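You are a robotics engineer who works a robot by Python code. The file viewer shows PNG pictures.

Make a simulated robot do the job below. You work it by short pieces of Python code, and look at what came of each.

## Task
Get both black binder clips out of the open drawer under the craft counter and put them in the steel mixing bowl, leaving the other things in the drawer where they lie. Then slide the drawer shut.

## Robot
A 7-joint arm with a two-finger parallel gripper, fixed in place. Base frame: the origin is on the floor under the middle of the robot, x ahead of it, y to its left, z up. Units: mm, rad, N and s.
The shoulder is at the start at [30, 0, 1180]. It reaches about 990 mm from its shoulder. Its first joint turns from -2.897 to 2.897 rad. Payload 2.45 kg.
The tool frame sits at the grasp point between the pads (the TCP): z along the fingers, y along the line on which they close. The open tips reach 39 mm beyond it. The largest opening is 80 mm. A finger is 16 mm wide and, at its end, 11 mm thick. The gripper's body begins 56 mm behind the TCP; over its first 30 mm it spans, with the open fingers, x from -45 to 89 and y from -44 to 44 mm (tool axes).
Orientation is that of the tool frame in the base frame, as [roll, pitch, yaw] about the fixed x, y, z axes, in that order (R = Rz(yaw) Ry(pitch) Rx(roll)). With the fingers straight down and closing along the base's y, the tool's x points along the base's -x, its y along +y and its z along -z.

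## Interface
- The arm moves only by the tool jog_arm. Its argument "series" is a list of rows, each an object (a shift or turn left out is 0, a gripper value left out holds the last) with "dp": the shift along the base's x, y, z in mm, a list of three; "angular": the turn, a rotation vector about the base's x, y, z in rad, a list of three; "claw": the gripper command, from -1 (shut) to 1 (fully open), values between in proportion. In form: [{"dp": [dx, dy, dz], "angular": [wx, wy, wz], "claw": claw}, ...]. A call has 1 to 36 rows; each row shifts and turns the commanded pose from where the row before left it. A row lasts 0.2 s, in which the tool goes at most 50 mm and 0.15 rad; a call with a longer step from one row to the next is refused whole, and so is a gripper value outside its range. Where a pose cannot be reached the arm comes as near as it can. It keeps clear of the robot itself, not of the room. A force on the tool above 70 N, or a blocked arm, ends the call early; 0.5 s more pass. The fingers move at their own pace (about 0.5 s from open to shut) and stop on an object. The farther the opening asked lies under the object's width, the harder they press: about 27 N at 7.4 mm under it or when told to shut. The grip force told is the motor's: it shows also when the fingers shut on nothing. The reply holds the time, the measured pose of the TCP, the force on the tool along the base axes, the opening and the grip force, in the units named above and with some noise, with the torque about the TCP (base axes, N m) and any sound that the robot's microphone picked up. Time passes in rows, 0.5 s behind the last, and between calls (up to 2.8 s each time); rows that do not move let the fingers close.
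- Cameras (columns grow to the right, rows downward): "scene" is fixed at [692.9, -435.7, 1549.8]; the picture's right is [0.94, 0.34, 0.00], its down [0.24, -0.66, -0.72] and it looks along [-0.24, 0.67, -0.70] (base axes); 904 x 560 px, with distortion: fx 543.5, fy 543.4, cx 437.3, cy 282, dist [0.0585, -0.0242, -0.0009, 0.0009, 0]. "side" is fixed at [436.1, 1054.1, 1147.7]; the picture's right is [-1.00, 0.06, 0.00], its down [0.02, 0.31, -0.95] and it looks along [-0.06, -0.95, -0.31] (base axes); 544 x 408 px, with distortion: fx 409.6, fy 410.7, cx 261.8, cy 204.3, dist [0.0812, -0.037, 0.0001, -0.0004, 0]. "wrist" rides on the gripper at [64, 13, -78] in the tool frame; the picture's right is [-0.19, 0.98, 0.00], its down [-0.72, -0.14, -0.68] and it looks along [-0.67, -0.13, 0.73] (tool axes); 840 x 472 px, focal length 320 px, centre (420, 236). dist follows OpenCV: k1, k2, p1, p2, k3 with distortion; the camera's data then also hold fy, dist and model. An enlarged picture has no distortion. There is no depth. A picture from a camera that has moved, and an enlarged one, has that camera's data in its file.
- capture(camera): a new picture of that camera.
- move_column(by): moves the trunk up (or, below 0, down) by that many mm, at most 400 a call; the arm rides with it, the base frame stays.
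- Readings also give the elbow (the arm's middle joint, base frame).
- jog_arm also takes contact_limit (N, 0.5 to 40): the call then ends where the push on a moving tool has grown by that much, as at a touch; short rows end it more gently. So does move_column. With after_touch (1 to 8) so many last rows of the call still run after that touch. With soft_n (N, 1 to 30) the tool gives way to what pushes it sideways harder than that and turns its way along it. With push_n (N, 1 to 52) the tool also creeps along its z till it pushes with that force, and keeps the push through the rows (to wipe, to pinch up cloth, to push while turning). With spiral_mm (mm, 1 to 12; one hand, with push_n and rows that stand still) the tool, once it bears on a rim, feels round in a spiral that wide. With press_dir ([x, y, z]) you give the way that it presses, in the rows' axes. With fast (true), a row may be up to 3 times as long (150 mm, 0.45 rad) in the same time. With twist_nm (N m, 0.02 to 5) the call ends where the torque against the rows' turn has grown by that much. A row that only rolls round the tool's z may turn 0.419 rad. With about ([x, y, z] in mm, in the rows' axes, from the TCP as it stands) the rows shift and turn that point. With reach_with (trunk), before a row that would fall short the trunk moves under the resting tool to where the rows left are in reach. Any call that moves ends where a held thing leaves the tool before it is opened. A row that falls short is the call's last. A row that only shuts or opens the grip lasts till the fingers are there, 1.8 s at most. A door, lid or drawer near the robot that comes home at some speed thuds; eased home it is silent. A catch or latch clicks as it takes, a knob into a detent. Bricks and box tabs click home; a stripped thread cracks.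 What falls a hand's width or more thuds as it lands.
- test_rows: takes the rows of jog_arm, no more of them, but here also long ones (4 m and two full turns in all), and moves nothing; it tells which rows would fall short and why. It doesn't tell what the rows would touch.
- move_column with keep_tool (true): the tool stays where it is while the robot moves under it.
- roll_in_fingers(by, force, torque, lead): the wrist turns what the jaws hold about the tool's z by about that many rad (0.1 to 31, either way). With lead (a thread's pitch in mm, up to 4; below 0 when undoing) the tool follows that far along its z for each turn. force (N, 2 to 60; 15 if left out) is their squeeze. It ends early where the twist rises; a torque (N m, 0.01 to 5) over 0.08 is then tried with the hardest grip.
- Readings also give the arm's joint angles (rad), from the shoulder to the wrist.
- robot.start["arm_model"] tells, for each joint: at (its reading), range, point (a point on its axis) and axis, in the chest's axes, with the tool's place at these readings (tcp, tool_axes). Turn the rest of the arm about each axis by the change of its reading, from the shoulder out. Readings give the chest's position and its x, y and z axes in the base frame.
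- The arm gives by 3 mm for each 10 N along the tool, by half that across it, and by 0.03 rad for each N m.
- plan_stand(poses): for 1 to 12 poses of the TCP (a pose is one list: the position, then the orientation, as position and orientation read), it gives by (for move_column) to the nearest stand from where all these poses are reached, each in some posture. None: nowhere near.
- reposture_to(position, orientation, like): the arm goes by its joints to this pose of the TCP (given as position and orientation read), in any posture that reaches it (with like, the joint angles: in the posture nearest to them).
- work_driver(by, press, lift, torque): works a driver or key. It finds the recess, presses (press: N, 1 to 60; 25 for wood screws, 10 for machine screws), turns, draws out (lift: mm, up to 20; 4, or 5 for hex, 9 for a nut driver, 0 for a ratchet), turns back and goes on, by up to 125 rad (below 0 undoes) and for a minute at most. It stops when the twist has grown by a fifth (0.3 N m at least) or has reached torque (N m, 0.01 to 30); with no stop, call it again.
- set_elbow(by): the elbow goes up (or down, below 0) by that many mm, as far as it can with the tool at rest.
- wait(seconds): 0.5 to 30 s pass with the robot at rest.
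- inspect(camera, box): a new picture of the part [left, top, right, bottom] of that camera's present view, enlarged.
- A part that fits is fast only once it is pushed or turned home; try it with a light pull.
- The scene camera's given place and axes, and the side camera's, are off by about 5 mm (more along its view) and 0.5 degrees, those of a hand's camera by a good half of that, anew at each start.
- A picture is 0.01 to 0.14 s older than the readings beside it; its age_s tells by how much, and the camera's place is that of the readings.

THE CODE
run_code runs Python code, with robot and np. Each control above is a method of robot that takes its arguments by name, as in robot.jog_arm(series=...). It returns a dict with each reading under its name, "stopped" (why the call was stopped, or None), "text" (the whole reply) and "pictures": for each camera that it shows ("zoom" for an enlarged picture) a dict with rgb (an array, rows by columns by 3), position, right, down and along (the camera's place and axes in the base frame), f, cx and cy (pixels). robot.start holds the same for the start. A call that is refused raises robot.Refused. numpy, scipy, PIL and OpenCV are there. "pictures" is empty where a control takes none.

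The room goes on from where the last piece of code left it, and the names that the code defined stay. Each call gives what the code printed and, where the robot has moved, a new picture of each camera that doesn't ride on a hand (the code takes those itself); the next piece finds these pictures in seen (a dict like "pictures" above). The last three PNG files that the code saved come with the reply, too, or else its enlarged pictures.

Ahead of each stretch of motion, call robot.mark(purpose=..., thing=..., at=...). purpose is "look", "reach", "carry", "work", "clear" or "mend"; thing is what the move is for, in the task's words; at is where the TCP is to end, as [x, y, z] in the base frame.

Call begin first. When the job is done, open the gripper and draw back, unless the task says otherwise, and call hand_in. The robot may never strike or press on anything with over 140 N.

Request:
begin()

```text
The code runs in /workdir/runs/start0.
time: 0.0
position: [290.4, 446.5, 1156.7]
orientation: [-3.141, 0.0, -3.141]
force: [0.2, 0.6, -0.8]
moment: [0.02, -0.03, 0.0]
opening: 80.0
finger_force: 0.1
joint angles: [-1.148, 0.384, -0.133, 1.801, 0.061, 0.96, 0.99]
elbow: [111.2, 169.9, 1540.9]
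trunk travel left (down, up): [-209.0, 331.0]
chest position: [1.2, -1.7, 1179.6]
chest axes: [[1.0, -0.0002, -0.0002], [0.0002, 1.0, -0.0002], [0.0002, 0.0002, 1.0]]
at 0 s; pictures: scene, side
```

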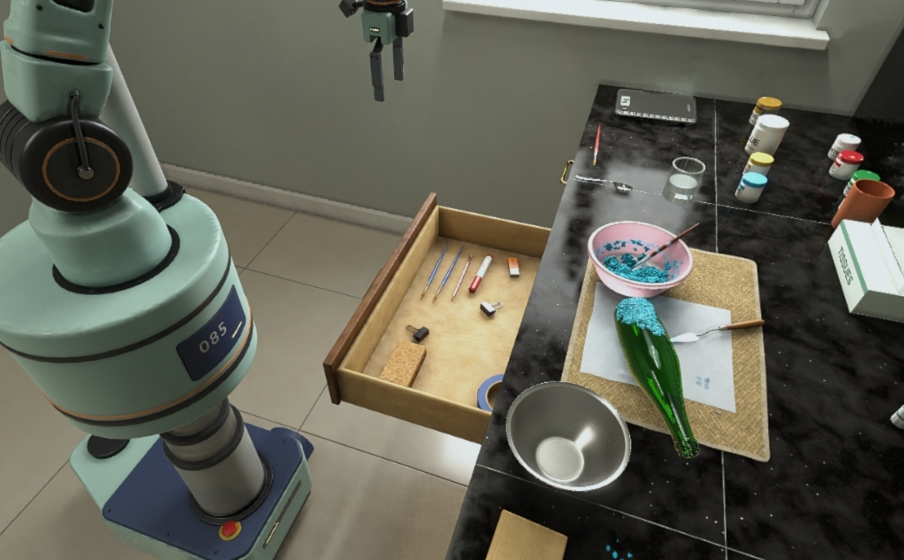

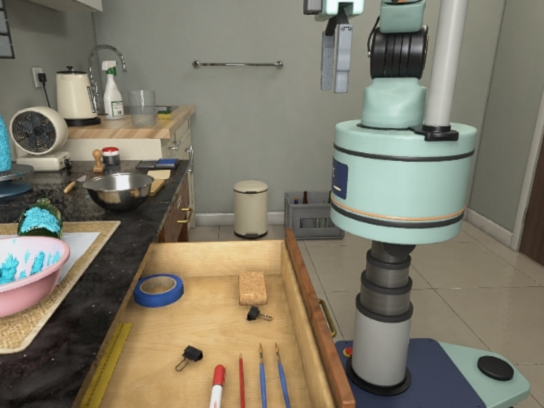

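```python
import numpy as np, cv2
from PIL import Image
print(robot.start.keys())
print(robot.start['arm_model'])
for k,v in robot.start['pictures'].items():
    print(k,{a:b for a,b in v.items() if a!='rgb'})
z1=robot.inspect(camera='scene',box=[380,230,560,400])
z2=robot.inspect(camera='side',box=[120,230,360,408])
w=robot.capture(camera='wrist')
print(z1['text']);print(w['text'])
Image.fromarray(z1['pictures']['zoom']['rgb']).save('z1.png')
Image.fromarray(z2['pictures']['zoom']['rgb']).save('z2.png')
Image.fromarray(w['pictures']['wrist']['rgb']).save('w.png')
for p in (z1['pictures']['zoom'],z2['pictures']['zoom'],w['pictures']['wrist']):
    print(p['rgb'].shape,{a:b for a,b in p.items() if a!='rgb'})
```

```text
dict_keys(['stopped', 'text', 'time', 'position', 'orientation', 'force', 'moment', 'opening', 'finger_force', 'joint angles', 'elbow', 'trunk travel left (down, up)', 'chest position', 'chest axes', 'pictures', 'arm_model'])
{'at': [-1.1479, 0.38397, -0.13299, 1.80135, 0.06074, 0.96011, 0.9896], 'range': [[-2.86234, 2.86234], [-1.46608, 2.05949], [-2.56563, 2.56563], [0.03491, 2.56563], [-2.86234, 2.86234], [-2.00713, 2.00713], [-3.00197, 3.00197]], 'point': [[29.8, -0.2, -172.8], [29.7, -0.2, 0.3], [48.4, 41.3, 113.1], [111.7, 169.3, 361.7], [176.0, 271.5, 325.4], [290.5, 445.9, 179.5], [290.6, 446.0, 109.5]], 'axis': [[0.0002, 0.0002, -1.0], [-0.9119, 0.4105, -0.0002], [0.1535, 0.3414, 0.9273], [-0.8534, 0.5189, -0.0498], [0.4499, 0.685, -0.573], [-0.8358, 0.549, 0.0], [0.0003, 0.0004, -1.0]], 'slides': [False, False, False, False, False, False, False], 'tcp': [290.6, 446.0, -24.1], 'tool_axes': [[-1.0, -0.0001, -0.0003], [-0.0001, 1.0, 0.0004], [0.0003, 0.0004, -1.0]]}
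scene {'position': array([ 692.9, -435.7, 1549.8]), 'right': array([0.9396, 0.3421, 0.    ]), 'down': array([ 0.2388, -0.6559, -0.7161]), 'along': array([-0.245 ,  0.6729, -0.698 ]), 'f': 543.5, 'cx': 437.3, 'cy': 282.0, 'fy': 543.4, 'dist': array([ 0.0585, -0.0242, -0.0009,  0.0009,  0.    ]), 'model': 'radial', 'age_s': 0.095}
wrist {'position': array([ 227.2,  459.4, 1234.4]), 'right': array([ 1.934e-01,  9.811e-01, -9.000e-04]), 'down': array([ 0.7189, -0.1411,  0.6806]), 'along': array([ 0.6676, -0.1323, -0.7327]), 'f': 319.8, 'cx': 420.0, 'cy': 236.0, 'age_s': 0.026}
side {'position': array([ 436.1, 1054.1, 1147.7]), 'right': array([-0.998 ,  0.0632,  0.    ]), 'down': array([ 0.0196,  0.3095, -0.9507]), 'along': array([-0.0601, -0.9488, -0.3101]), 'f': 409.6, 'cx': 261.8, 'cy': 204.3, 'fy': 410.7, 'dist': array([ 0.0812, -0.037 ,  0.0001, -0.0004,  0.    ]), 'model': 'radial', 'age_s': 0.039}
3.32 times; it has an f, cx and cy of its own
taken
(564, 904, 3) {'position': array([ 692.9, -435.7, 1549.8]), 'right': array([0.9396, 0.3421, 0.    ]), 'down': array([ 0.2388, -0.6559, -0.7161]), 'along': array([-0.245 ,  0.6729, -0.698 ]), 'f': 1807.1, 'cx': 343.8, 'cy': 172.7, 'age_s': 0.095}
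(410, 544, 3) {'position': array([ 436.1, 1054.1, 1147.7]), 'right': array([-0.998 ,  0.0632,  0.    ]), 'down': array([ 0.0196,  0.3095, -0.9507]), 'along': array([-0.0601, -0.9488, -0.3101]), 'f': 935.4, 'cx': 320.7, 'cy': -52.3, 'age_s': 0.039}
(472, 840, 3) {'position': array([ 227.2,  459.4, 1234.4]), 'right': array([ 1.934e-01,  9.811e-01, -9.000e-04]), 'down': array([ 0.7189, -0.1411,  0.6806]), 'along': array([ 0.6676, -0.1323, -0.7327]), 'f': 319.8, 'cx': 420.0, 'cy': 236.0, 'age_s': 0.026}
at 0 s; pictures: z1.png, z2.png, w.png
```

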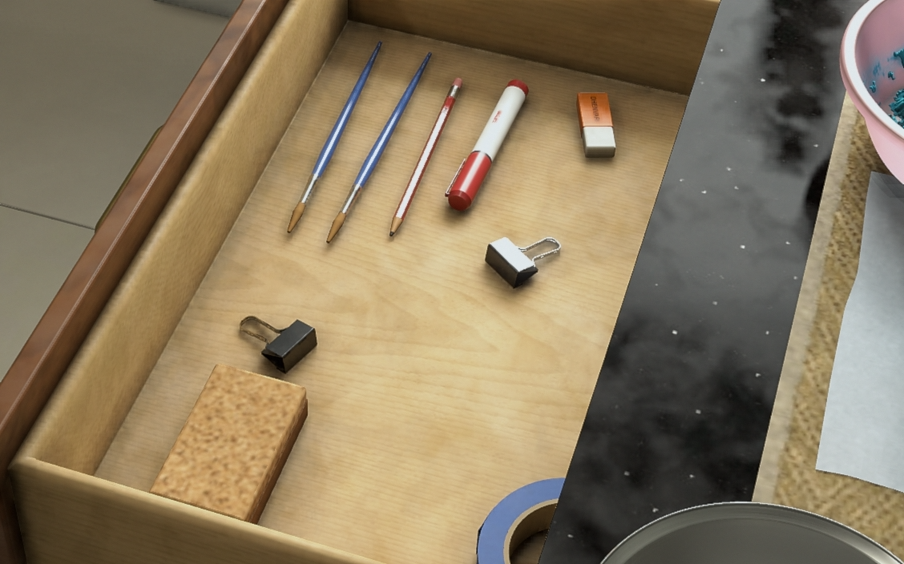

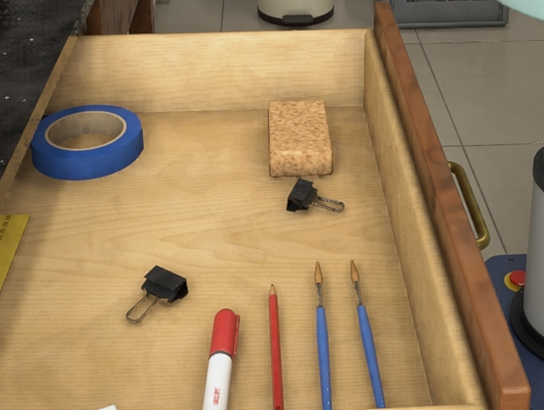

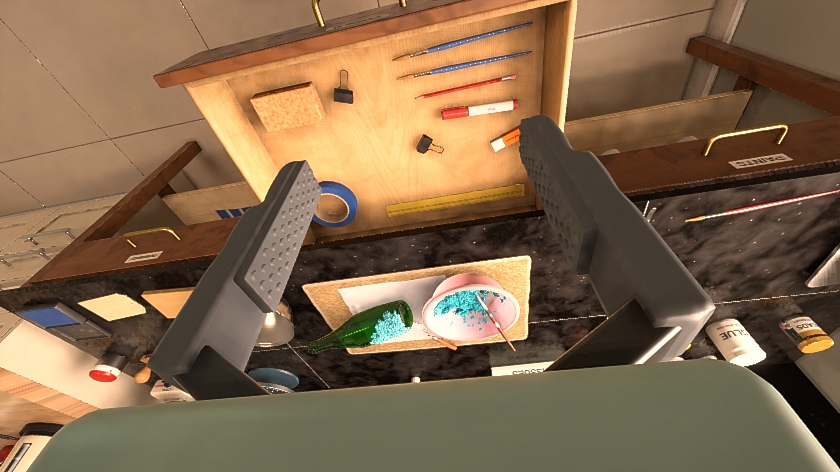

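```python
def ray(p,u,v):
    if 'dist' in p and p.get('dist') is not None:
        K=np.array([[p['f'],0,p['cx']],[0,p.get('fy',p['f']),p['cy']],[0,0,1]])
        x,y=cv2.undistortPoints(np.array([[[u,v]]],float),K,np.array(p['dist'],float))[0,0]
    else:
        x=(u-p['cx'])/p['f'];y=(v-p['cy'])/p['f']
    d=x*np.array(p['right'])+y*np.array(p['down'])+np.array(p['along'])
    return np.array(p['position'],float),d/np.linalg.norm(d)
def tri(*obs):
    A=np.zeros((3,3));b=np.zeros(3);rs=[]
    for p,u,v in obs:
        o,d=ray(p,u,v);M=np.eye(3)-np.outer(d,d);A+=M;b+=M@o;rs.append((o,M))
    X=np.linalg.solve(A,b)
    return X.round(1),[round(float(np.linalg.norm(M@(X-o))),1) for o,M in rs]
def onz(p,u,v,z):
    o,d=ray(p,u,v);return (o+d*(z-o[2])/d[2]).round(1)
def proj(p,X):
    X=np.array(X,float)-np.array(p['position']);c=np.array([X@p['right'],X@p['down'],X@p['along']])
    if 'dist' in p and p.get('dist') is not None:
        K=np.array([[p['f'],0,p['cx']],[0,p.get('fy',p['f']),p['cy']],[0,0,1]])
        return cv2.projectPoints(c[None],np.zeros(3),np.zeros(3),K,np.array(p['dist'],float))[0][0,0]
    return np.array([p['cx']+p['f']*c[0]/c[2],p['cy']+p['f']*c[1]/c[2]])
def zoom(cam,box,name=None):
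    p=robot.inspect(camera=cam,box=box)['pictures']['zoom']
    if name: Image.fromarray(p['rgb']).save(name)
    return p
S0=robot.start['pictures']['scene'];D0=robot.start['pictures']['side'];W0=w['pictures']['wrist']
Zs=zoom('scene',[385,275,535,368],'a.png')
Zd=zoom('side',[165,295,285,385],'b.png')
Zw=zoom('wrist',[300,60,480,165],'c.png')
print(tri((S0,489,309),(D0,192,354),(W0,425,144)))
print(tri((S0,420,333),(D0,253,314),(W0,343,95)))
```

```text
(array([520.4, 404. , 643.1]), [8.5, 5.3, 7.0])
(array([400.4, 279.3, 643.3]), [7.6, 5.9, 4.7])
at 0 s; pictures: a.png, b.png, c.png
```

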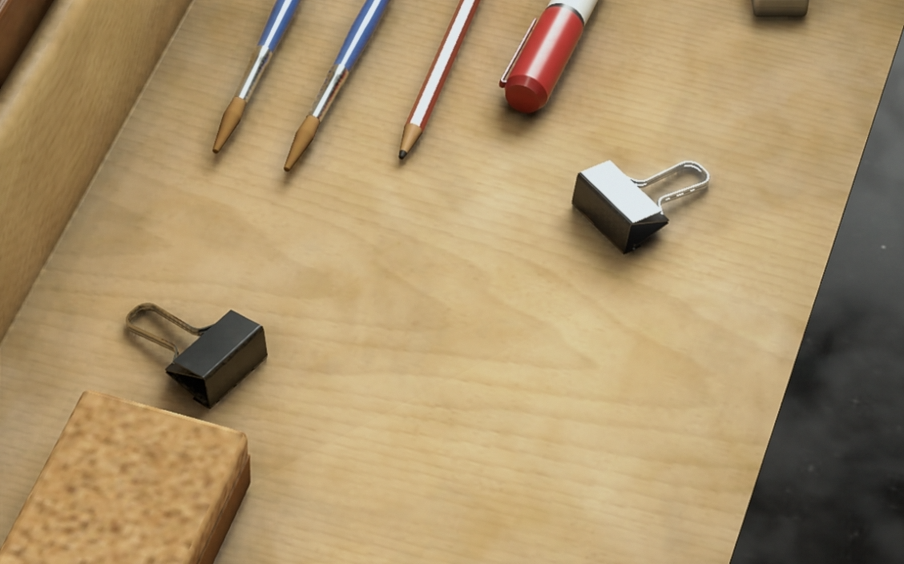

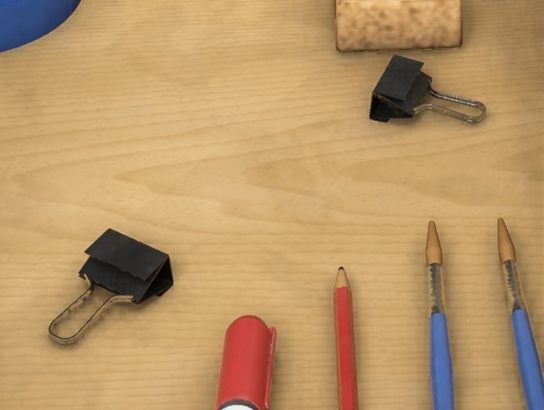

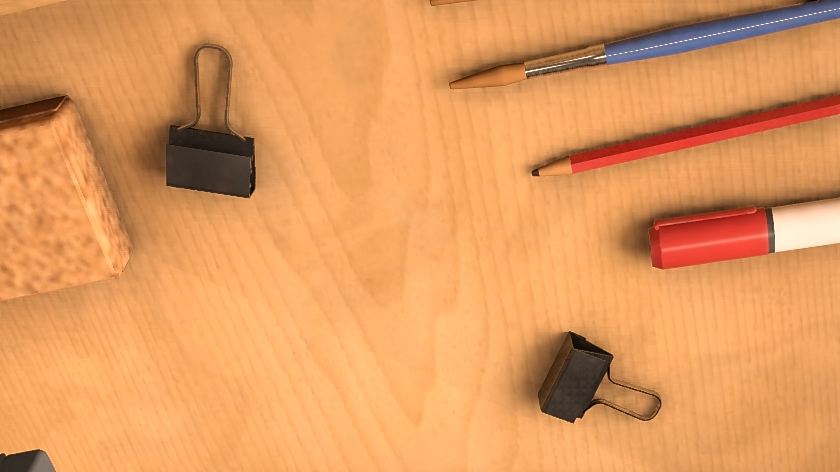

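```python
Zs2=zoom('scene',[290,170,570,450],'a.png')
Zd2=zoom('side',[250,215,400,408],'b.png')
Zw2=zoom('wrist',[130,0,600,260],'c.png')
```

```text
at 0 s; pictures: a.png, b.png, c.png
```

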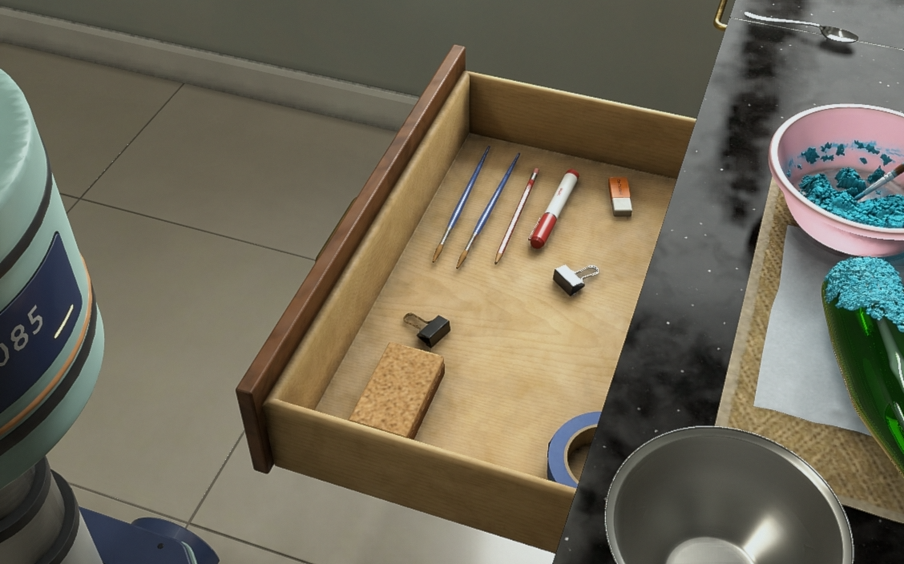

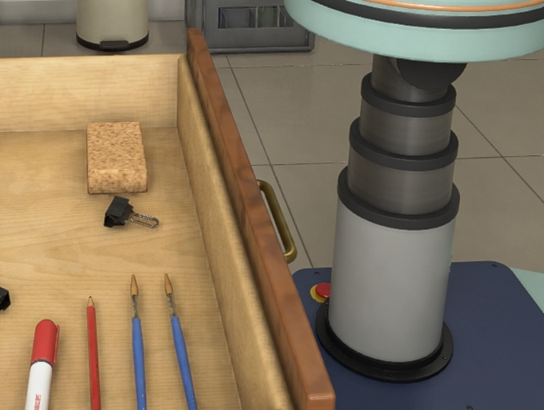

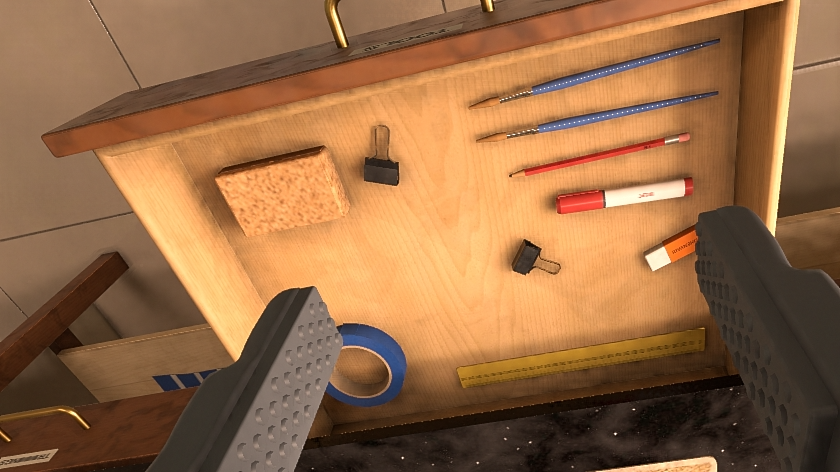

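```python
Zs3=zoom('scene',[470,360,680,510],'a.png')
Zd3=zoom('side',[60,140,200,245],'b.png')
Zs4=zoom('scene',[320,10,470,110],'c0.png')
Zd4=zoom('side',[290,20,390,100],'c1.png')
a=Image.open('c0.png');b=Image.open('c1.png')
c=Image.new('RGB',(a.width+b.width,max(a.height,b.height)));c.paste(a,(0,0));c.paste(b,(a.width,0));c.save('c.png');print(a.size,b.size)
```

```text
(904, 564) (544, 410)
at 0 s; pictures: c0.png, c1.png, c.png
```

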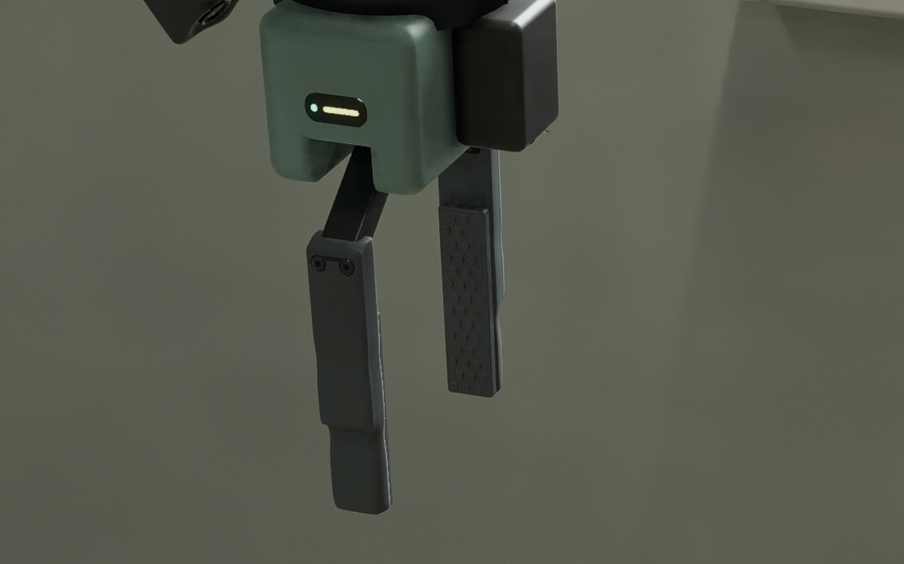

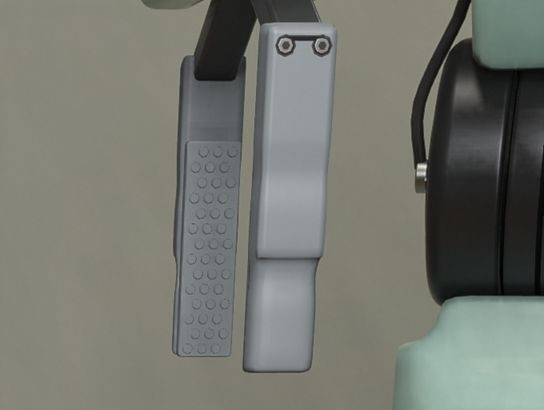

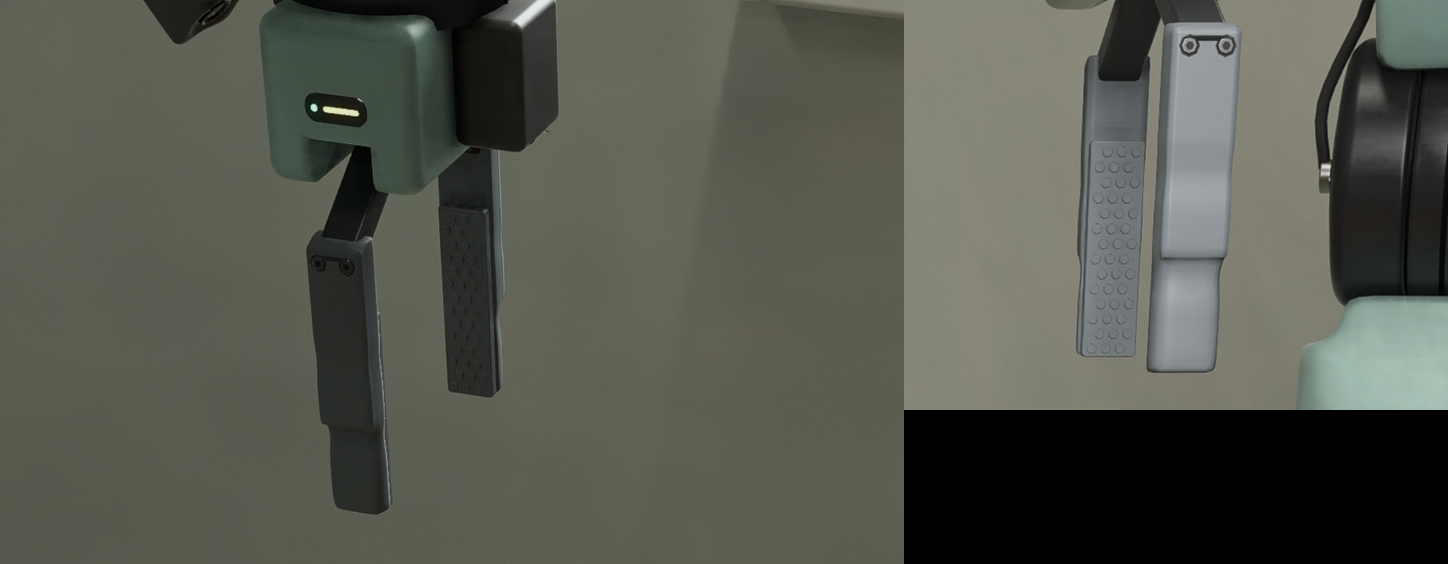

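View /workdir/runs/start0/a.png

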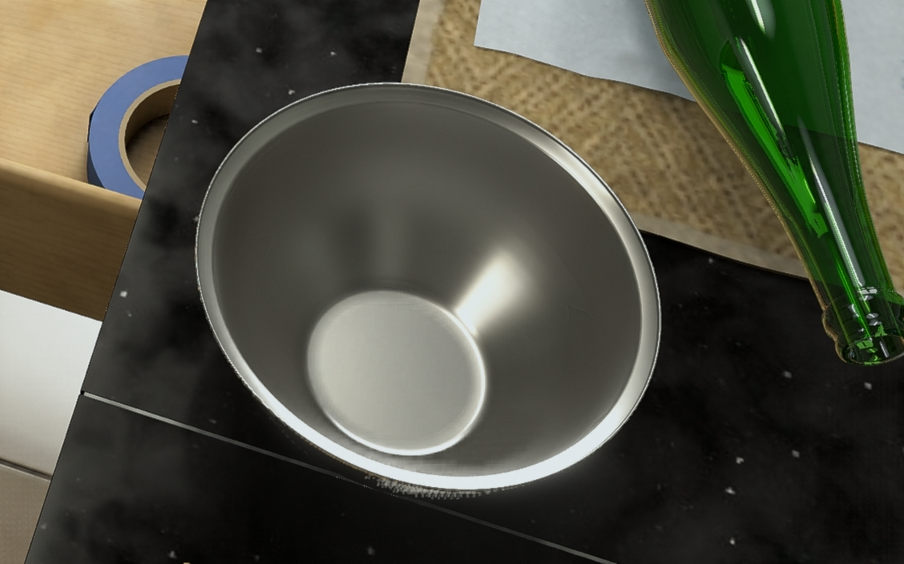

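View /workdir/runs/start0/b.png

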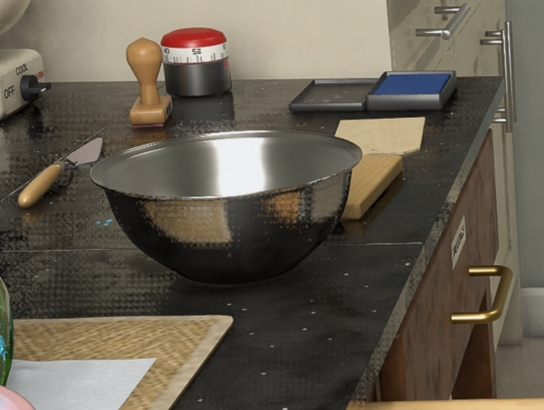

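```python
from scipy.optimize import least_squares
from scipy.spatial.transform import Rotation as Rot
Zw2_=Zw2
def adj(p,c):
    q=dict(p);R=Rot.from_rotvec(c[3:]).as_matrix()
    q['position']=np.array(p['position'])+c[:3]
    for k in('right','down','along'): q[k]=R@np.array(p[k])
    return q
def toolR(o): return Rot.from_euler('xyz',o).as_matrix()
def adjw(p,c,Rt):
    return adj(p,np.r_[Rt@c[:3],Rt@c[3:]])
Rt0=toolR(robot.start['orientation'])
# observations: name -> list of (camkey, pic, u, v, Rt)
obs={
 'pencil':[('s',Zs,401,157),('d',Zd,341,268),('w',Zw,532,173,Rt0)],
 'br2':[('s',Zs,287,171),('d',Zd,432,221),('w',Zw,449,86,Rt0)],
 'br1':[('s',Zs,215,152),('d',Zd,501,219),('w',Zw2,470,106,Rt0)],
 'Ah':[('s',Zs,703,167),('d',Zd,56,339),('w',Zw,660,407,Rt0)],
 'Bh':[('s',Zs,131,311),('d',Zd,486,110),('w',Zw,214,45,Rt0)],
 'pan_n_out':[('s',Zs2,237,390),('d',Zd2,200,29),('w',Zw2,42,136,Rt0)],
 'pan_n_in':[('s',Zs2,251,394),('d',Zd2,188,29),('w',Zw2,56,157,Rt0)],
 'pan_f_out':[('s',Zs2,453,45),('d',Zd2,334,395)],
 'pan_f_in':[('s',Zs2,465,47),('d',Zd2,306,396)],
 'fl_f':[('s',Zs2,470,133),('w',Zw2,743,12,Rt0)],
 'fl_n':[('d',Zd2,178,127),('w',Zw2,174,143,Rt0)],
 'seam':[('s',Zs3,83,393),('d',Zd3,423,243)],
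 'br1e':[('s',Zs2,488,147),('w',Zw2,719,41,Rt0)],
 'br2e':[('s',Zs2,519,154),('w',Zw2,718,93,Rt0)],
}
known=[('s',Zs4,449,390,[282.4,486.5,1117.7]),('s',Zs4,492,396,[298.4,486.5,1117.7]),
       ('d',Zd4,178,356,[298.4,406.5,1117.7]),('d',Zd4,230,356,[282.4,406.5,1117.7])]
def camof(o,C):
    if o[0]=='s': return adj(o[1],C[0:6])
    if o[0]=='d': return adj(o[1],C[6:12])
    return adjw(o[1],C[12:18],o[4])
def solveBA(obs,known):
    names=list(obs)
    X0=np.array([tri(*[(o[1],o[2],o[3]) for o in obs[n]])[0] for n in names])
    sig=np.r_[[4]*3,[.007]*3,[4]*3,[.007]*3,[2.5]*3,[.004]*3]
    def res(x):
        C=x[:18]*sig;X=x[18:].reshape(-1,3);r=list(x[:18])
        for n,P in zip(names,X):
            for o in obs[n]:
                p=camof(o,C);s=max(1.5,p['f']*0.0008)
                r+=list((proj(p,P)-o[2:4])/s)
        for o in known:
            p=camof(o,C);r+=list((proj(p,o[4])-o[2:4])/(p['f']*0.0015))
        return np.array(r)
    s=least_squares(res,np.r_[np.zeros(18),X0.ravel()],loss='soft_l1')
    C=s.x[:18]*sig
    print('cost',s.cost);print(C.reshape(3,6).round(4))
    for n in names: print(n,tri(*[(camof(o,C),o[2],o[3]) for o in obs[n]]))
    return C
np.set_printoptions(suppress=True)
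C=solveBA(obs,known)
for o in known: print(proj(o[1],o[4]).round(1),proj(camof(o,C),o[4]).round(1),o[2:4])
```

```text
cost 19.956626190091384
[[-0.2861 -0.3058  2.0133  0.011   0.0042 -0.0111]
 [-4.8214  0.2583 -1.1873 -0.002   0.0004 -0.0005]
 [-0.3509 -0.639   2.9439 -0.0006 -0.0003 -0.0004]]
pencil (array([429.8, 409.9, 648.5]), [0.2, 0.2, 0.3])
br2 (array([391.4, 385.8, 651.4]), [0.5, 0.3, 0.2])
br1 (array([361.6, 386.9, 651.1]), [0.5, 0.7, 0.9])
Ah (array([540.7, 444.5, 647.5]), [0.0, 0.3, 0.3])
Bh (array([361. , 302.2, 648.8]), [0.3, 0.4, 0.5])
pan_n_out (array([292.7,  75.2, 762.2]), [0.7, 0.3, 0.8])
pan_n_in (array([307.3,  75. , 762.7]), [0.4, 0.6, 0.7])
pan_f_out (array([291.7, 652.4, 762. ]), [0.3, 0.3])
pan_f_in (array([307.9, 652.6, 762.4]), [0.4, 0.4])
fl_f (array([330.3, 622.7, 656.1]), [5.7, 5.7])
fl_n (array([328.6, 108.6, 654.5]), [8.3, 8.3])
seam (array([614.7, -41. , 802. ]), [0.4, 0.4])
br1e (array([354. , 610.1, 646.1]), [0.3, 0.3])
br2e (array([395.5, 611.3, 644.7]), [0.1, 0.1])
[479.  341.4] [447.5 390.5] (449, 390)
[524.5 348.5] [492.9 397.4] (492, 396)
[194.9 355.5] [177.4 356.1] (178, 356)
[248.4 355.3] [231. 356.] (230, 356)
at 0 s; pictures: none, as the robot has not moved
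```

```python
obs.pop('fl_f');obs.pop('fl_n')
C=solveBA(obs,known)
cs=lambda p:adj(p,C[0:6]); cd=lambda p:adj(p,C[6:12]); cw=lambda p,Rt:adjw(p,C[12:18],Rt)
s_,d_,w_=cs(Zs),cd(Zd),cw(Zw,Rt0)
print('clip A')
print(' top back +y/-x',tri((s_,578,173),(d_,169,255),(w_,570,332)))
print(' top back -y/+x',tri((s_,632,224),(d_,109,228),(w_,541,398)))
print(' top front',tri((s_,610,160),(d_,148,283),(w_,577,345)))
print(' bottom back',tri((s_,572,205),(d_,174,285)))
for uv in [(578,173),(632,224),(662,210),(610,160)]: print(uv,onz(s_,*uv,662))
for uv in [(572,205),(625,254)]: print(uv,onz(s_,*uv,643))
print('clip B')
for uv in [(231,310),(263,326),(205,378),(173,362)]: print(uv,onz(s_,*uv,662))
for uv in [(267,356),(210,408)]: print(uv,onz(s_,*uv,643))
print(tri((s_,263,326),(d_,373,93),(w_,250,197)),tri((s_,205,378),(d_,394,55),(w_,166,184)))
print('cork', tri((s_,86,392),(d_,461,-5)), [onz(s_,*uv,668) for uv in [(86,392),(246,434)]],[onz(d_,*uv,643) for uv in [(337,51),(461,46)]])
# bowl rim
rs=[(196,250),(215,170),(290,102),(390,83),(480,100),(570,150),(635,225),(660,320),(635,405),(560,468),(450,491),(340,465),(250,390),(208,315)]
rd=[(90,174),(130,150),(230,131),(310,132),(362,152),(330,177),(230,197),(130,195)]
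s3,d3=cs(Zs3),cd(Zd3)
def rb(x):
    th=np.linspace(0,2*np.pi,720);P=np.c_[x[0]+x[3]*np.cos(th),x[1]+x[3]*np.sin(th),x[2]+0*th];r=[]
    for p,pts in((s3,rs),(d3,rd)):
        U=np.array([proj(p,q) for q in P])
        r+=[np.min(np.linalg.norm(U-np.array(t),axis=1)) for t in pts]
    return r
sb=least_squares(rb,[720,20,870,90],diff_step=1e-3);print('bowl',sb.x,np.round(sb.fun,1))
print('bowl bottom',onz(s3,397,373,805),onz(s3,308,360,805))
s2,d2,w2=cs(Zs2),cd(Zd2),cw(Zw2,Rt0)
print('counter edge',[onz(s2,*uv,802) for uv in [(730,15),(640,270),(556,558)]])
print('panel bottom',tri((s2,254,470),(w2,138,90)))
print('handle',tri((d2,258,184),(w2,342,44)), tri((d2,283,259),(w2,489,9)))
```

```text
cost 5.962389523446998
[[-0.2299  0.0979  2.5216  0.0104  0.0039 -0.0108]
 [-4.2548  0.5284 -0.6785 -0.0012  0.0006 -0.0012]
 [-0.3353 -0.4506  2.7892 -0.0007 -0.0002 -0.0004]]
pencil (array([429.8, 410. , 648.1]), [0.2, 0.2, 0.3])
br2 (array([391.4, 385.9, 651. ]), [0.4, 0.3, 0.2])
br1 (array([361.5, 387. , 650.6]), [0.5, 0.6, 0.9])
Ah (array([540.7, 444.7, 647.2]), [0.1, 0.3, 0.2])
Bh (array([360.9, 302.3, 648.4]), [0.3, 0.4, 0.5])
pan_n_out (array([292.5,  75.2, 761.9]), [0.8, 0.5, 0.8])
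pan_n_in (array([307.2,  75. , 762.4]), [0.4, 0.8, 0.8])
pan_f_out (array([291.6, 652.5, 761.6]), [0.3, 0.3])
pan_f_in (array([307.8, 652.6, 762. ]), [0.5, 0.5])
seam (array([614.6, -40.7, 801.5]), [0.2, 0.2])
br1e (array([354. , 610.4, 645.5]), [0.4, 0.4])
br2e (array([395.4, 611.7, 644.2]), [0.2, 0.2])
clip A
 top back +y/-x (array([497.2, 413.3, 658.6]), [1.9, 2.2, 3.8])
 top back -y/+x (array([523.7, 394.9, 658.8]), [1.6, 1.9, 3.2])
 top front (array([505.6, 420.5, 655.8]), [6.2, 2.9, 7.5])
 bottom back (array([498. , 411.5, 644. ]), [0.1, 0.1])
(578, 173) [499.4 411.5 662. ]
(632, 224) [525.7 392.7 662. ]
(662, 210) [534.3 403.4 662. ]
(610, 160) [509.  422.1 662. ]
(572, 205) [497.9 412.4 643. ]
(625, 254) [523.7 394.6 643. ]
clip B
(231, 310) [400.  303.2 662. ]
(263, 326) [413.5 299.9 662. ]
(205, 378) [402.5 269.9 662. ]
(173, 362) [389.1 273.1 662. ]
(267, 356) [414.  302.4 643. ]
(210, 408) [403.1 272.4 643. ]
(array([413.2, 301.1, 659.9]), [0.4, 0.6, 0.7]) (array([402.2, 270.7, 660.6]), [0.3, 0.4, 0.5])
cork (array([368.6, 240.9, 673.8]), [0.8, 0.8]) [array([367.3, 245.3, 668. ]), array([427. , 246.1, 668. ])] [array([429.3, 237.7, 643. ]), array([367.4, 237. , 643. ])]
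bowl [727.32124092   9.3436372  875.28070487  84.57728846] [1.5 1.2 1.5 0.7 1.5 0.7 1.5 0.7 1.1 2.8 1.5 4.6 0.3 2.2 2.6 0.7 2.3 1.7
 1.1 1.1 0.7 0.8]
bowl bottom [728.7   6.5 805. ] [694.6   0.4 805. ]
counter edge [array([613.2, 771.9, 802. ]), array([606.6, 304. , 802. ]), array([614.6, -12.1, 802. ])]
panel bottom (array([290.6,  80.8, 626.8]), [2.8, 2.8])
handle (array([276.9, 309. , 695.8]), [11.6, 11.6]) (array([278.3, 427.6, 695. ]), [10.6, 10.6])
at 0 s; pictures: none, as the robot has not moved
```

```python
print('marker end',tri((s_,525,95),(d_,248,325),(w_,654,247)))
print('inner wall top',tri((s2,272,402),(d2,180,56),(w2,105,155)), onz(s2,470,133,643.5))
R0=Rot.from_matrix(np.array([[-1,0,0],[0,1,0],[0,0,-1.]]))
def ori(yaw,tilt=0):
    # tilt>0: fingers point forward (away from camera side); yaw about z
    return Rot.from_euler('z',np.radians(yaw))*Rot.from_euler('y',-np.radians(tilt))*R0
print(ori(0,45).as_matrix().round(2))
state=dict(robot.start)
def cur(): return np.array(state['position'],float),Rot.from_euler('xyz',state['orientation'])
from scipy.interpolate import CubicSpline
def path_rows(pts,R1,claw0=None,claw1=None,vmax=42,wmax=0.13,rot_span=(0,1),claw_span=(0.1,0.7),blend=60,p0=None,Rs=None,ramp=3,ramp_out=None):
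    if p0 is None: p0,Rs=cur()
    P=[np.array(p0,float)]+[np.array(p,float) for p in pts]
    # rounded polyline
    D=[P[0]]
    for i in range(1,len(P)-1):
        a,b,c=P[i-1],P[i],P[i+1]
        bl=blend[i-1] if isinstance(blend,(list,tuple)) else blend
        la=min(bl,np.linalg.norm(b-a)*(1 if i==1 else .5));lc=min(bl,np.linalg.norm(c-b)*(1 if i==len(P)-2 else .5))
        s=b+(a-b)/np.linalg.norm(a-b)*la;e=b+(c-b)/np.linalg.norm(c-b)*lc
        for t in np.linspace(0,1,30): D.append((1-t)**2*s+2*t*(1-t)*b+t*t*e)
    D.append(P[-1]);D=np.array(D)
    L=np.r_[0,np.cumsum(np.linalg.norm(np.diff(D,axis=0),axis=1))]
    rv=(R1*Rs.inv()).as_rotvec()
    ro=ramp if ramp_out is None else ramp_out
    for n in range(2,80):
        k=np.arange(n)+.5
        wgt=np.sin(np.minimum(1,k/ramp)*np.pi/2)*np.sin(np.minimum(1,(n-k)/ro)*np.pi/2)
        u=np.r_[0,np.cumsum(wgt)/wgt.sum()]
        Q=np.array([np.interp(u*L[-1],L,D[:,j]) for j in range(3)]).T
        f=np.clip((u-rot_span[0])/(rot_span[1]-rot_span[0]),0,1);f=0.5*f+0.5*(3*f*f-2*f**3)
        if np.linalg.norm(np.diff(Q,axis=0),axis=1).max()<=vmax and np.diff(f).max()*np.linalg.norm(rv)<=wmax: break
    rows=[]
    for i in range(n):
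        r={'dp':(Q[i+1]-Q[i]).round(3).tolist(),'angular':(rv*(f[i+1]-f[i])).round(5).tolist()}
        if claw1 is not None:
            g=np.clip((u[i+1]-claw_span[0])/(claw_span[1]-claw_span[0]),0,1);r['claw']=float(claw0+(claw1-claw0)*g)
        rows.append(r)
    return rows
def go(rows,**k):
    global state
    r=robot.jog_arm(series=rows,**k);state=r;print(r['text']);return r
pose=lambda p,R:list(map(float,p))+R.as_euler('xyz').tolist()
print(robot.plan_stand(poses=[pose([515,410,690],ori(56)),pose([727,9,860],ori(20)),pose([411,285,690],ori(-20,-14)),pose([245,364,760],ori(0,45)),pose([600,364,760],ori(0,45))])['text'])
rowsA=path_rows([[515.5,410,900],[515.5,410,750]],ori(56),1,0.2,blend=110,rot_span=(0,.8))
print(len(rowsA),robot.test_rows(series=rowsA)['text'])
seq=[([515.5,410,690],ori(56)),([515,380,960],ori(56)),([727,9,960],ori(20)),([727,9,860],ori(20)),([727,9,960],ori(20)),([440,280,900],ori(-20,-14)),([411,285,690],ori(-20,-14)),([440,280,960],ori(-20,-14)),([727,9,960],ori(-10)),([727,9,860],ori(-10)),([727,9,960],ori(-10)),([230,364,900],ori(0,45)),([230,364,760],ori(0,45)),([600,364,760],ori(0,45))]
p,R=cur();rr=[]
for q,Rq in seq[:7]:
    rr.append({'dp':(np.array(q)-p).tolist(),'angular':(Rq*R.inv()).as_rotvec().tolist()});p=np.array(q,float);R=Rq
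print(robot.test_rows(series=rr)['text'])
p,R=cur();rr=[]
for q,Rq in seq[7:]:
    rr.append({'dp':(np.array(q)-p).tolist(),'angular':(Rq*R.inv()).as_rotvec().tolist()});p=np.array(q,float);R=Rq
print(robot.test_rows(series=rr)['text'])
```

```text
marker end (array([466.2, 452.3, 655.3]), [0.6, 0.7, 0.9])
inner wall top (array([317.7,  91.8, 734.6]), [1.2, 0.2, 1.1]) [321.4 631.9 643.5]
[[-0.71  0.    0.71]
 [ 0.    1.    0.  ]
 [-0.71  0.   -0.71]]
by: -100.0
14 every row is in reach
every row is in reach
every row is in reach
at 0 s; pictures: scene, side
```

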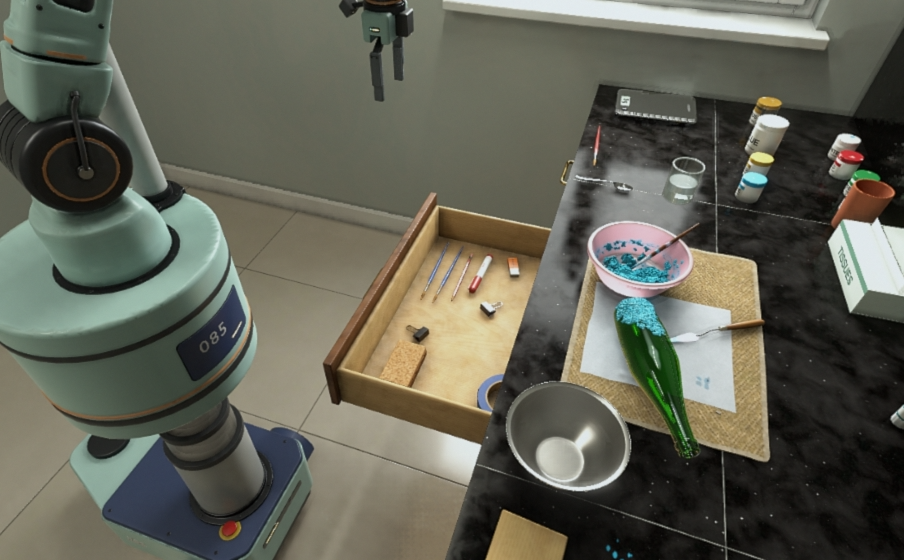

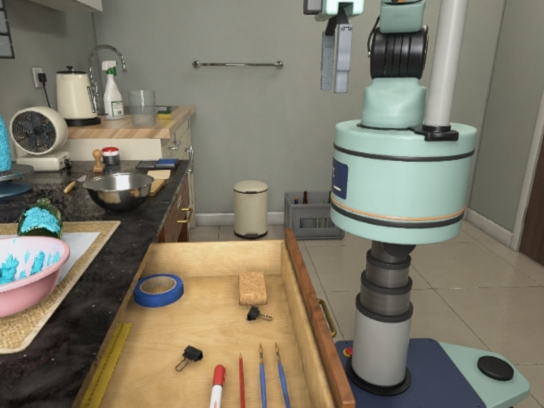

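```python
robot.mark(purpose='reach',thing='black binder clip',at=[515.5,410,692])
r=go(rowsA)
Rt1=toolR(r['orientation'])
W1=robot.capture(camera='wrist')['pictures']['wrist'];Image.fromarray(W1['rgb']).save('a.png')
Zd5=zoom('side',[140,260,260,385],'b.png')
Zs5=zoom('scene',[420,235,570,335],'c.png')
```

```text
time: 3.6
position: [515.9, 411.0, 748.5]
orientation: [3.141, -0.004, -2.161]
force: [0.8, 0.0, 0.1]
moment: [0.01, 0.01, -0.01]
opening: 48.5
finger_force: 0.0
joint angles: [-0.649, 1.311, 0.089, 1.265, -0.161, 0.578, -0.175]
elbow: [349.0, 244.7, 1247.1]
joints allow a turn about the tool's z of: [3.84, -3.316]
trunk travel left (down, up): [-209.0, 331.0]
chest position: [1.3, -1.7, 1179.6]
chest axes: [[1.0, -0.0002, -0.0003], [0.0002, 1.0, -0.0002], [0.0003, 0.0002, 1.0]]
at 4 s; pictures: scene, side, a.png, b.png, c.png
```

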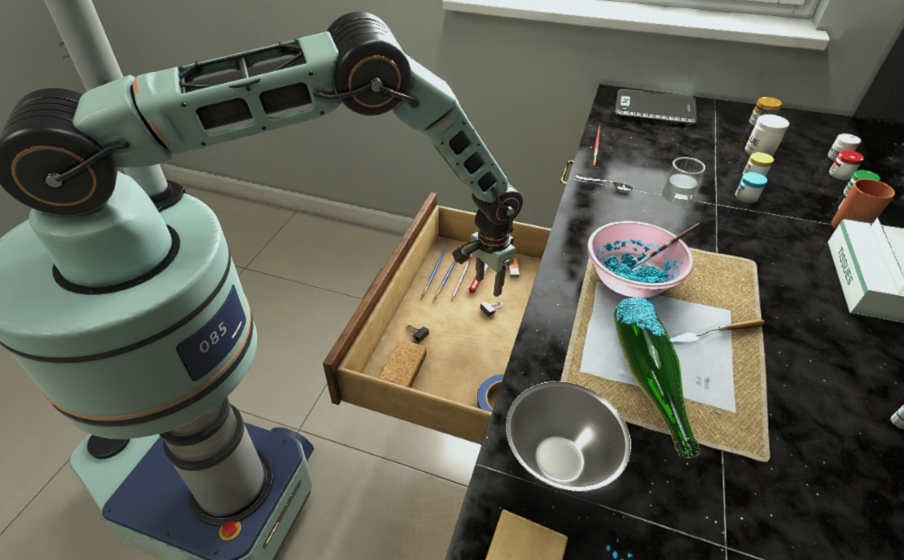

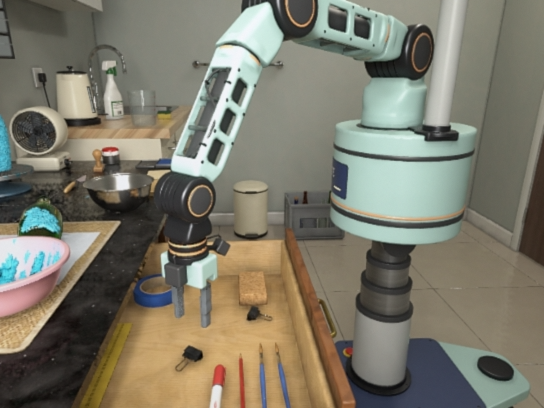

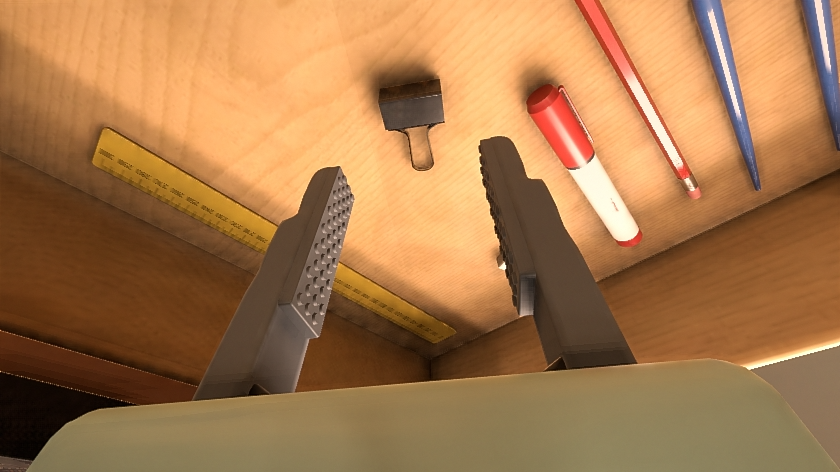

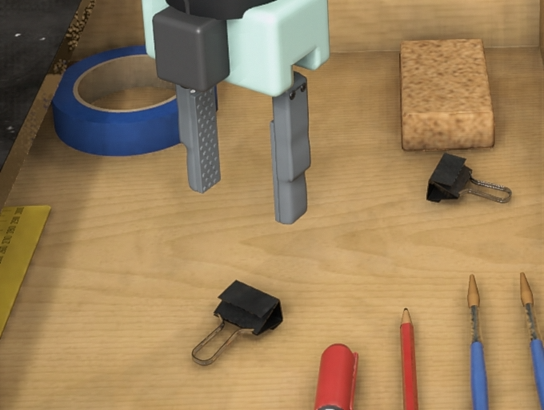

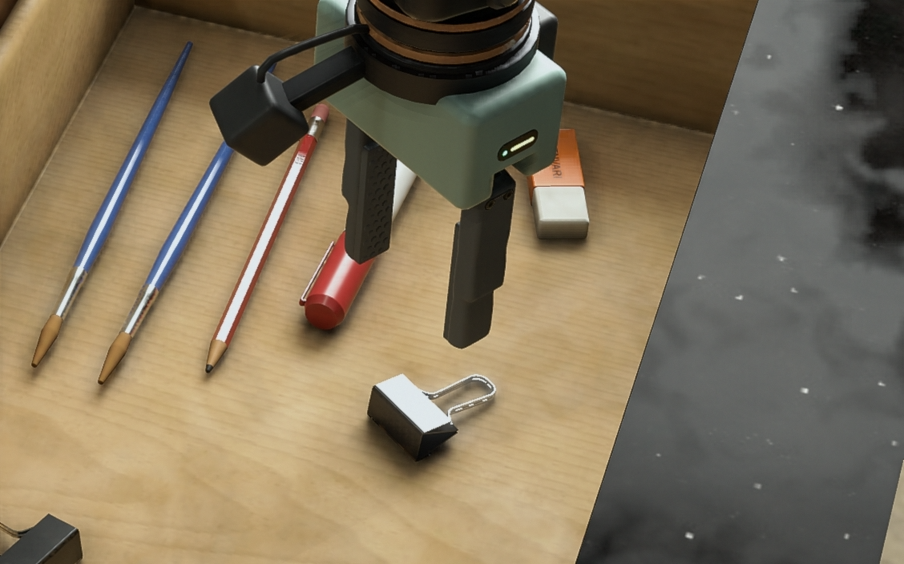

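```python
Zw3=zoom('wrist',[300,50,540,210],'a.png')
p,R=cur()
s5,d5,w1=cs(Zs5),cd(Zd5),cw(W1,Rt1)
for name,o in {'+x finger pad corner(-tool x)':[(d5,202,193),(w1,354,198)],
               '-x finger outer corner(-tool x)':[(d5,288,224)],
               'pad corner +y finger, tool+x':[(s5,363,264),(w1,480,141)],
               'pad corner -y finger, tool+x':[(s5,444,338),(w1,340,167),(d5,220,180)]}.items():
    if len(o)>1:
        X,e=tri(*o);print(name,X,e,R.inv().apply(X-p).round(1))
# wrist-only: intersect with the pad plane
for uv,y in [((354,198),-24.2),((340,167),-24.2),((480,141),24.2)]:
    o,d=ray(w1,*uv);o=R.inv().apply(o-p);d=R.inv().apply(d);print((o+d*(y-o[1])/d[1]).round(1))
for uv in [(380,103),(442,94)]: X=onz(w1,*uv,660);print('top back',X,R.inv().apply(X-p).round(1))
for uv in [(380,88),(440,79)]: X=onz(w1,*uv,644);print('bot back',X,R.inv().apply(X-p).round(1))
print(tri((w1,423,169),(s_,703,167),(d_,56,339)))
print(tri((w1,380,103),(s_,632,224)),tri((w1,442,94),(s_,578,173)))
```

```text
+x finger pad corner(-tool x) [540.7 399.6 721.4] [1.5, 1.5] [ -4.4 -27.   27.1]
pad corner +y finger, tool+x [491.2 413.6 725.5] [0.1, 0.1] [11.5 22.  23.1]
pad corner -y finger, tool+x [532.  387.6 722.1] [0.9, 2.2, 1.6] [ 10.4 -26.4  26.4]
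[  1.9 -24.2  16.1]
[ 15.2 -24.2  15.1]
[-0.3 24.2 45.5]
top back [527.9 393.3 660. ] [  7.7 -19.9  88.5]
top back [502.6 412.2 660. ] [ 6.1 11.7 88.5]
bot back [527.4 390.8 644. ] [ 10.  -20.9 104.5]
bot back [501.3 410.3 644. ] [  8.3  11.7 104.5]
(array([542.1, 442.7, 647.5]), [2.7, 1.7, 1.7])
(array([526.3, 392.3, 663. ]), [0.6, 0.6]) (array([500.8, 410.3, 664.3]), [1.2, 1.2])
at 4 s; pictures: a.png
```

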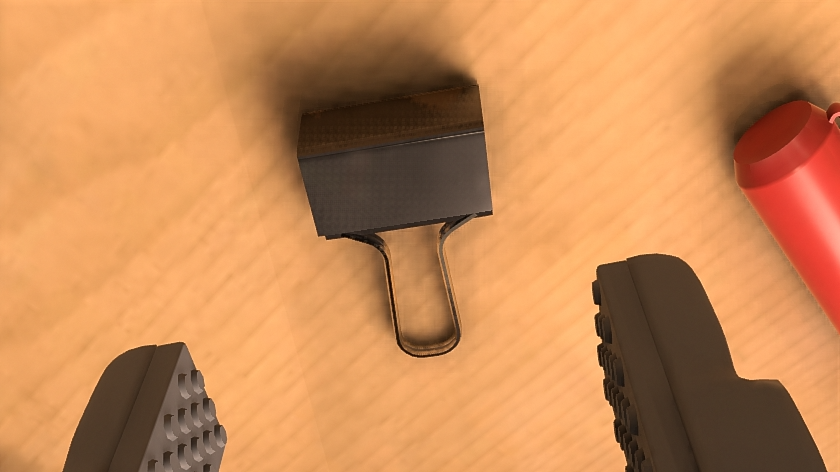

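```python
Zd6=zoom('side',[150,265,240,335],'b.png')
Zw4=zoom('wrist',[180,120,660,400],'a.png')
w0=cw(W0,Rt0);p0=np.array(robot.start['position']);Rr0=Rot.from_matrix(Rt0)
def toolx(pic,pp,RR,uv,x):
    o,d=ray(pic,*uv);o=RR.inv().apply(o-pp);d=RR.inv().apply(d);return (o+d*(x-o[0])/d[0]).round(1)
w2=cw(Zw2,Rt0)
print('open',toolx(w2,p0,Rr0,(315,287),8),toolx(w2,p0,Rr0,(699,215),8),toolx(w2,p0,Rr0,(340,338),-8))
w3=cw(Zw3,Rt1)
print('now',toolx(w3,p,R,(184,343),8),toolx(w3,p,R,(597,266),8),toolx(w3,p,R,(227,445),-8))
Image.fromarray(W0['rgb'][100:400,130:730]).resize((1200,600),Image.LANCZOS).save('c.png')
```

```text
open [  8.  -44.7  39.2] [ 8.  39.4 39.6] [ -8.  -46.4  42.6]
now [  8.  -29.7  29.4] [ 8.  22.7 30.4] [ -8.  -29.4  28.8]
at 4 s; pictures: b.png, a.png, c.png
```

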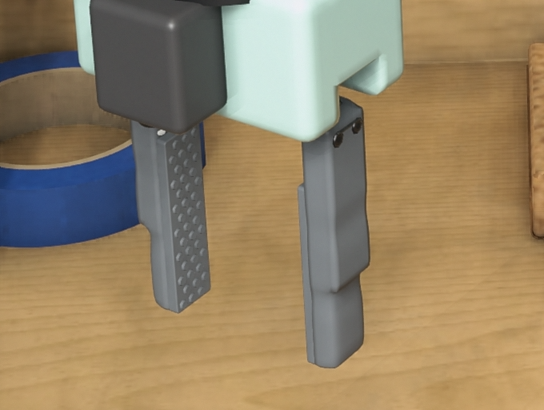

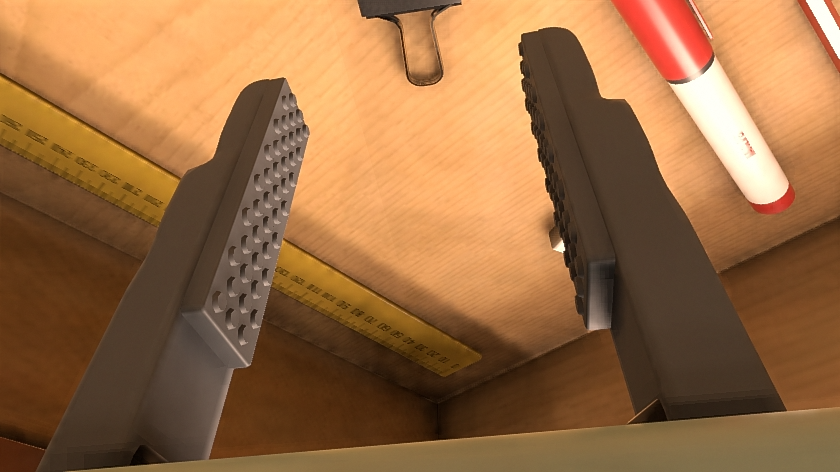

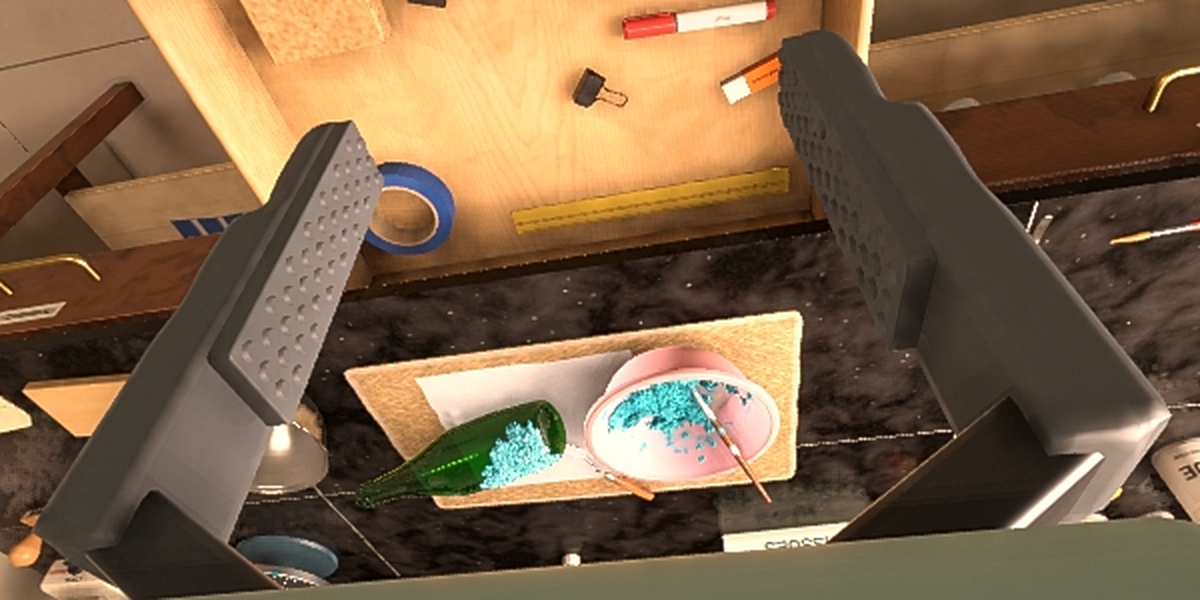

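```python
robot.mark(purpose='reach',thing='black binder clip',at=[516,409.7,672])
p,R=cur()
rows=path_rows([[516.2,409.7,673.5]],R,0.2,0.08,vmax=22,ramp=2,ramp_out=3,claw_span=(0,.5))
rows+=[{'dp':[0,0,-1.5],'claw':-1},{'claw':-1}]
print(len(rows))
r=go(rows)
W2=robot.capture(camera='wrist')['pictures']['wrist'];Image.fromarray(W2['rgb']).save('a.png')
zoom('side',[140,290,260,385],'b.png');
```

```text
8
time: 5.7
position: [517.7, 408.1, 673.0]
orientation: [3.139, 0.003, -2.16]
force: [-1.0, -0.7, 3.1]
moment: [0.02, 0.02, 0.03]
opening: 32.6
finger_force: 27.0
joint angles: [-0.648, 1.485, 0.089, 1.115, -0.166, 0.548, -0.185]
elbow: [357.0, 248.6, 1176.4]
joints allow a turn about the tool's z of: [3.84, -3.316]
trunk travel left (down, up): [-209.0, 331.0]
chest position: [1.1, -1.8, 1179.6]
chest axes: [[1.0, -0.0002, -0.0001], [0.0002, 1.0, -0.0001], [0.0001, 0.0001, 1.0]]
at 6 s; pictures: scene, side, a.png, b.png
```

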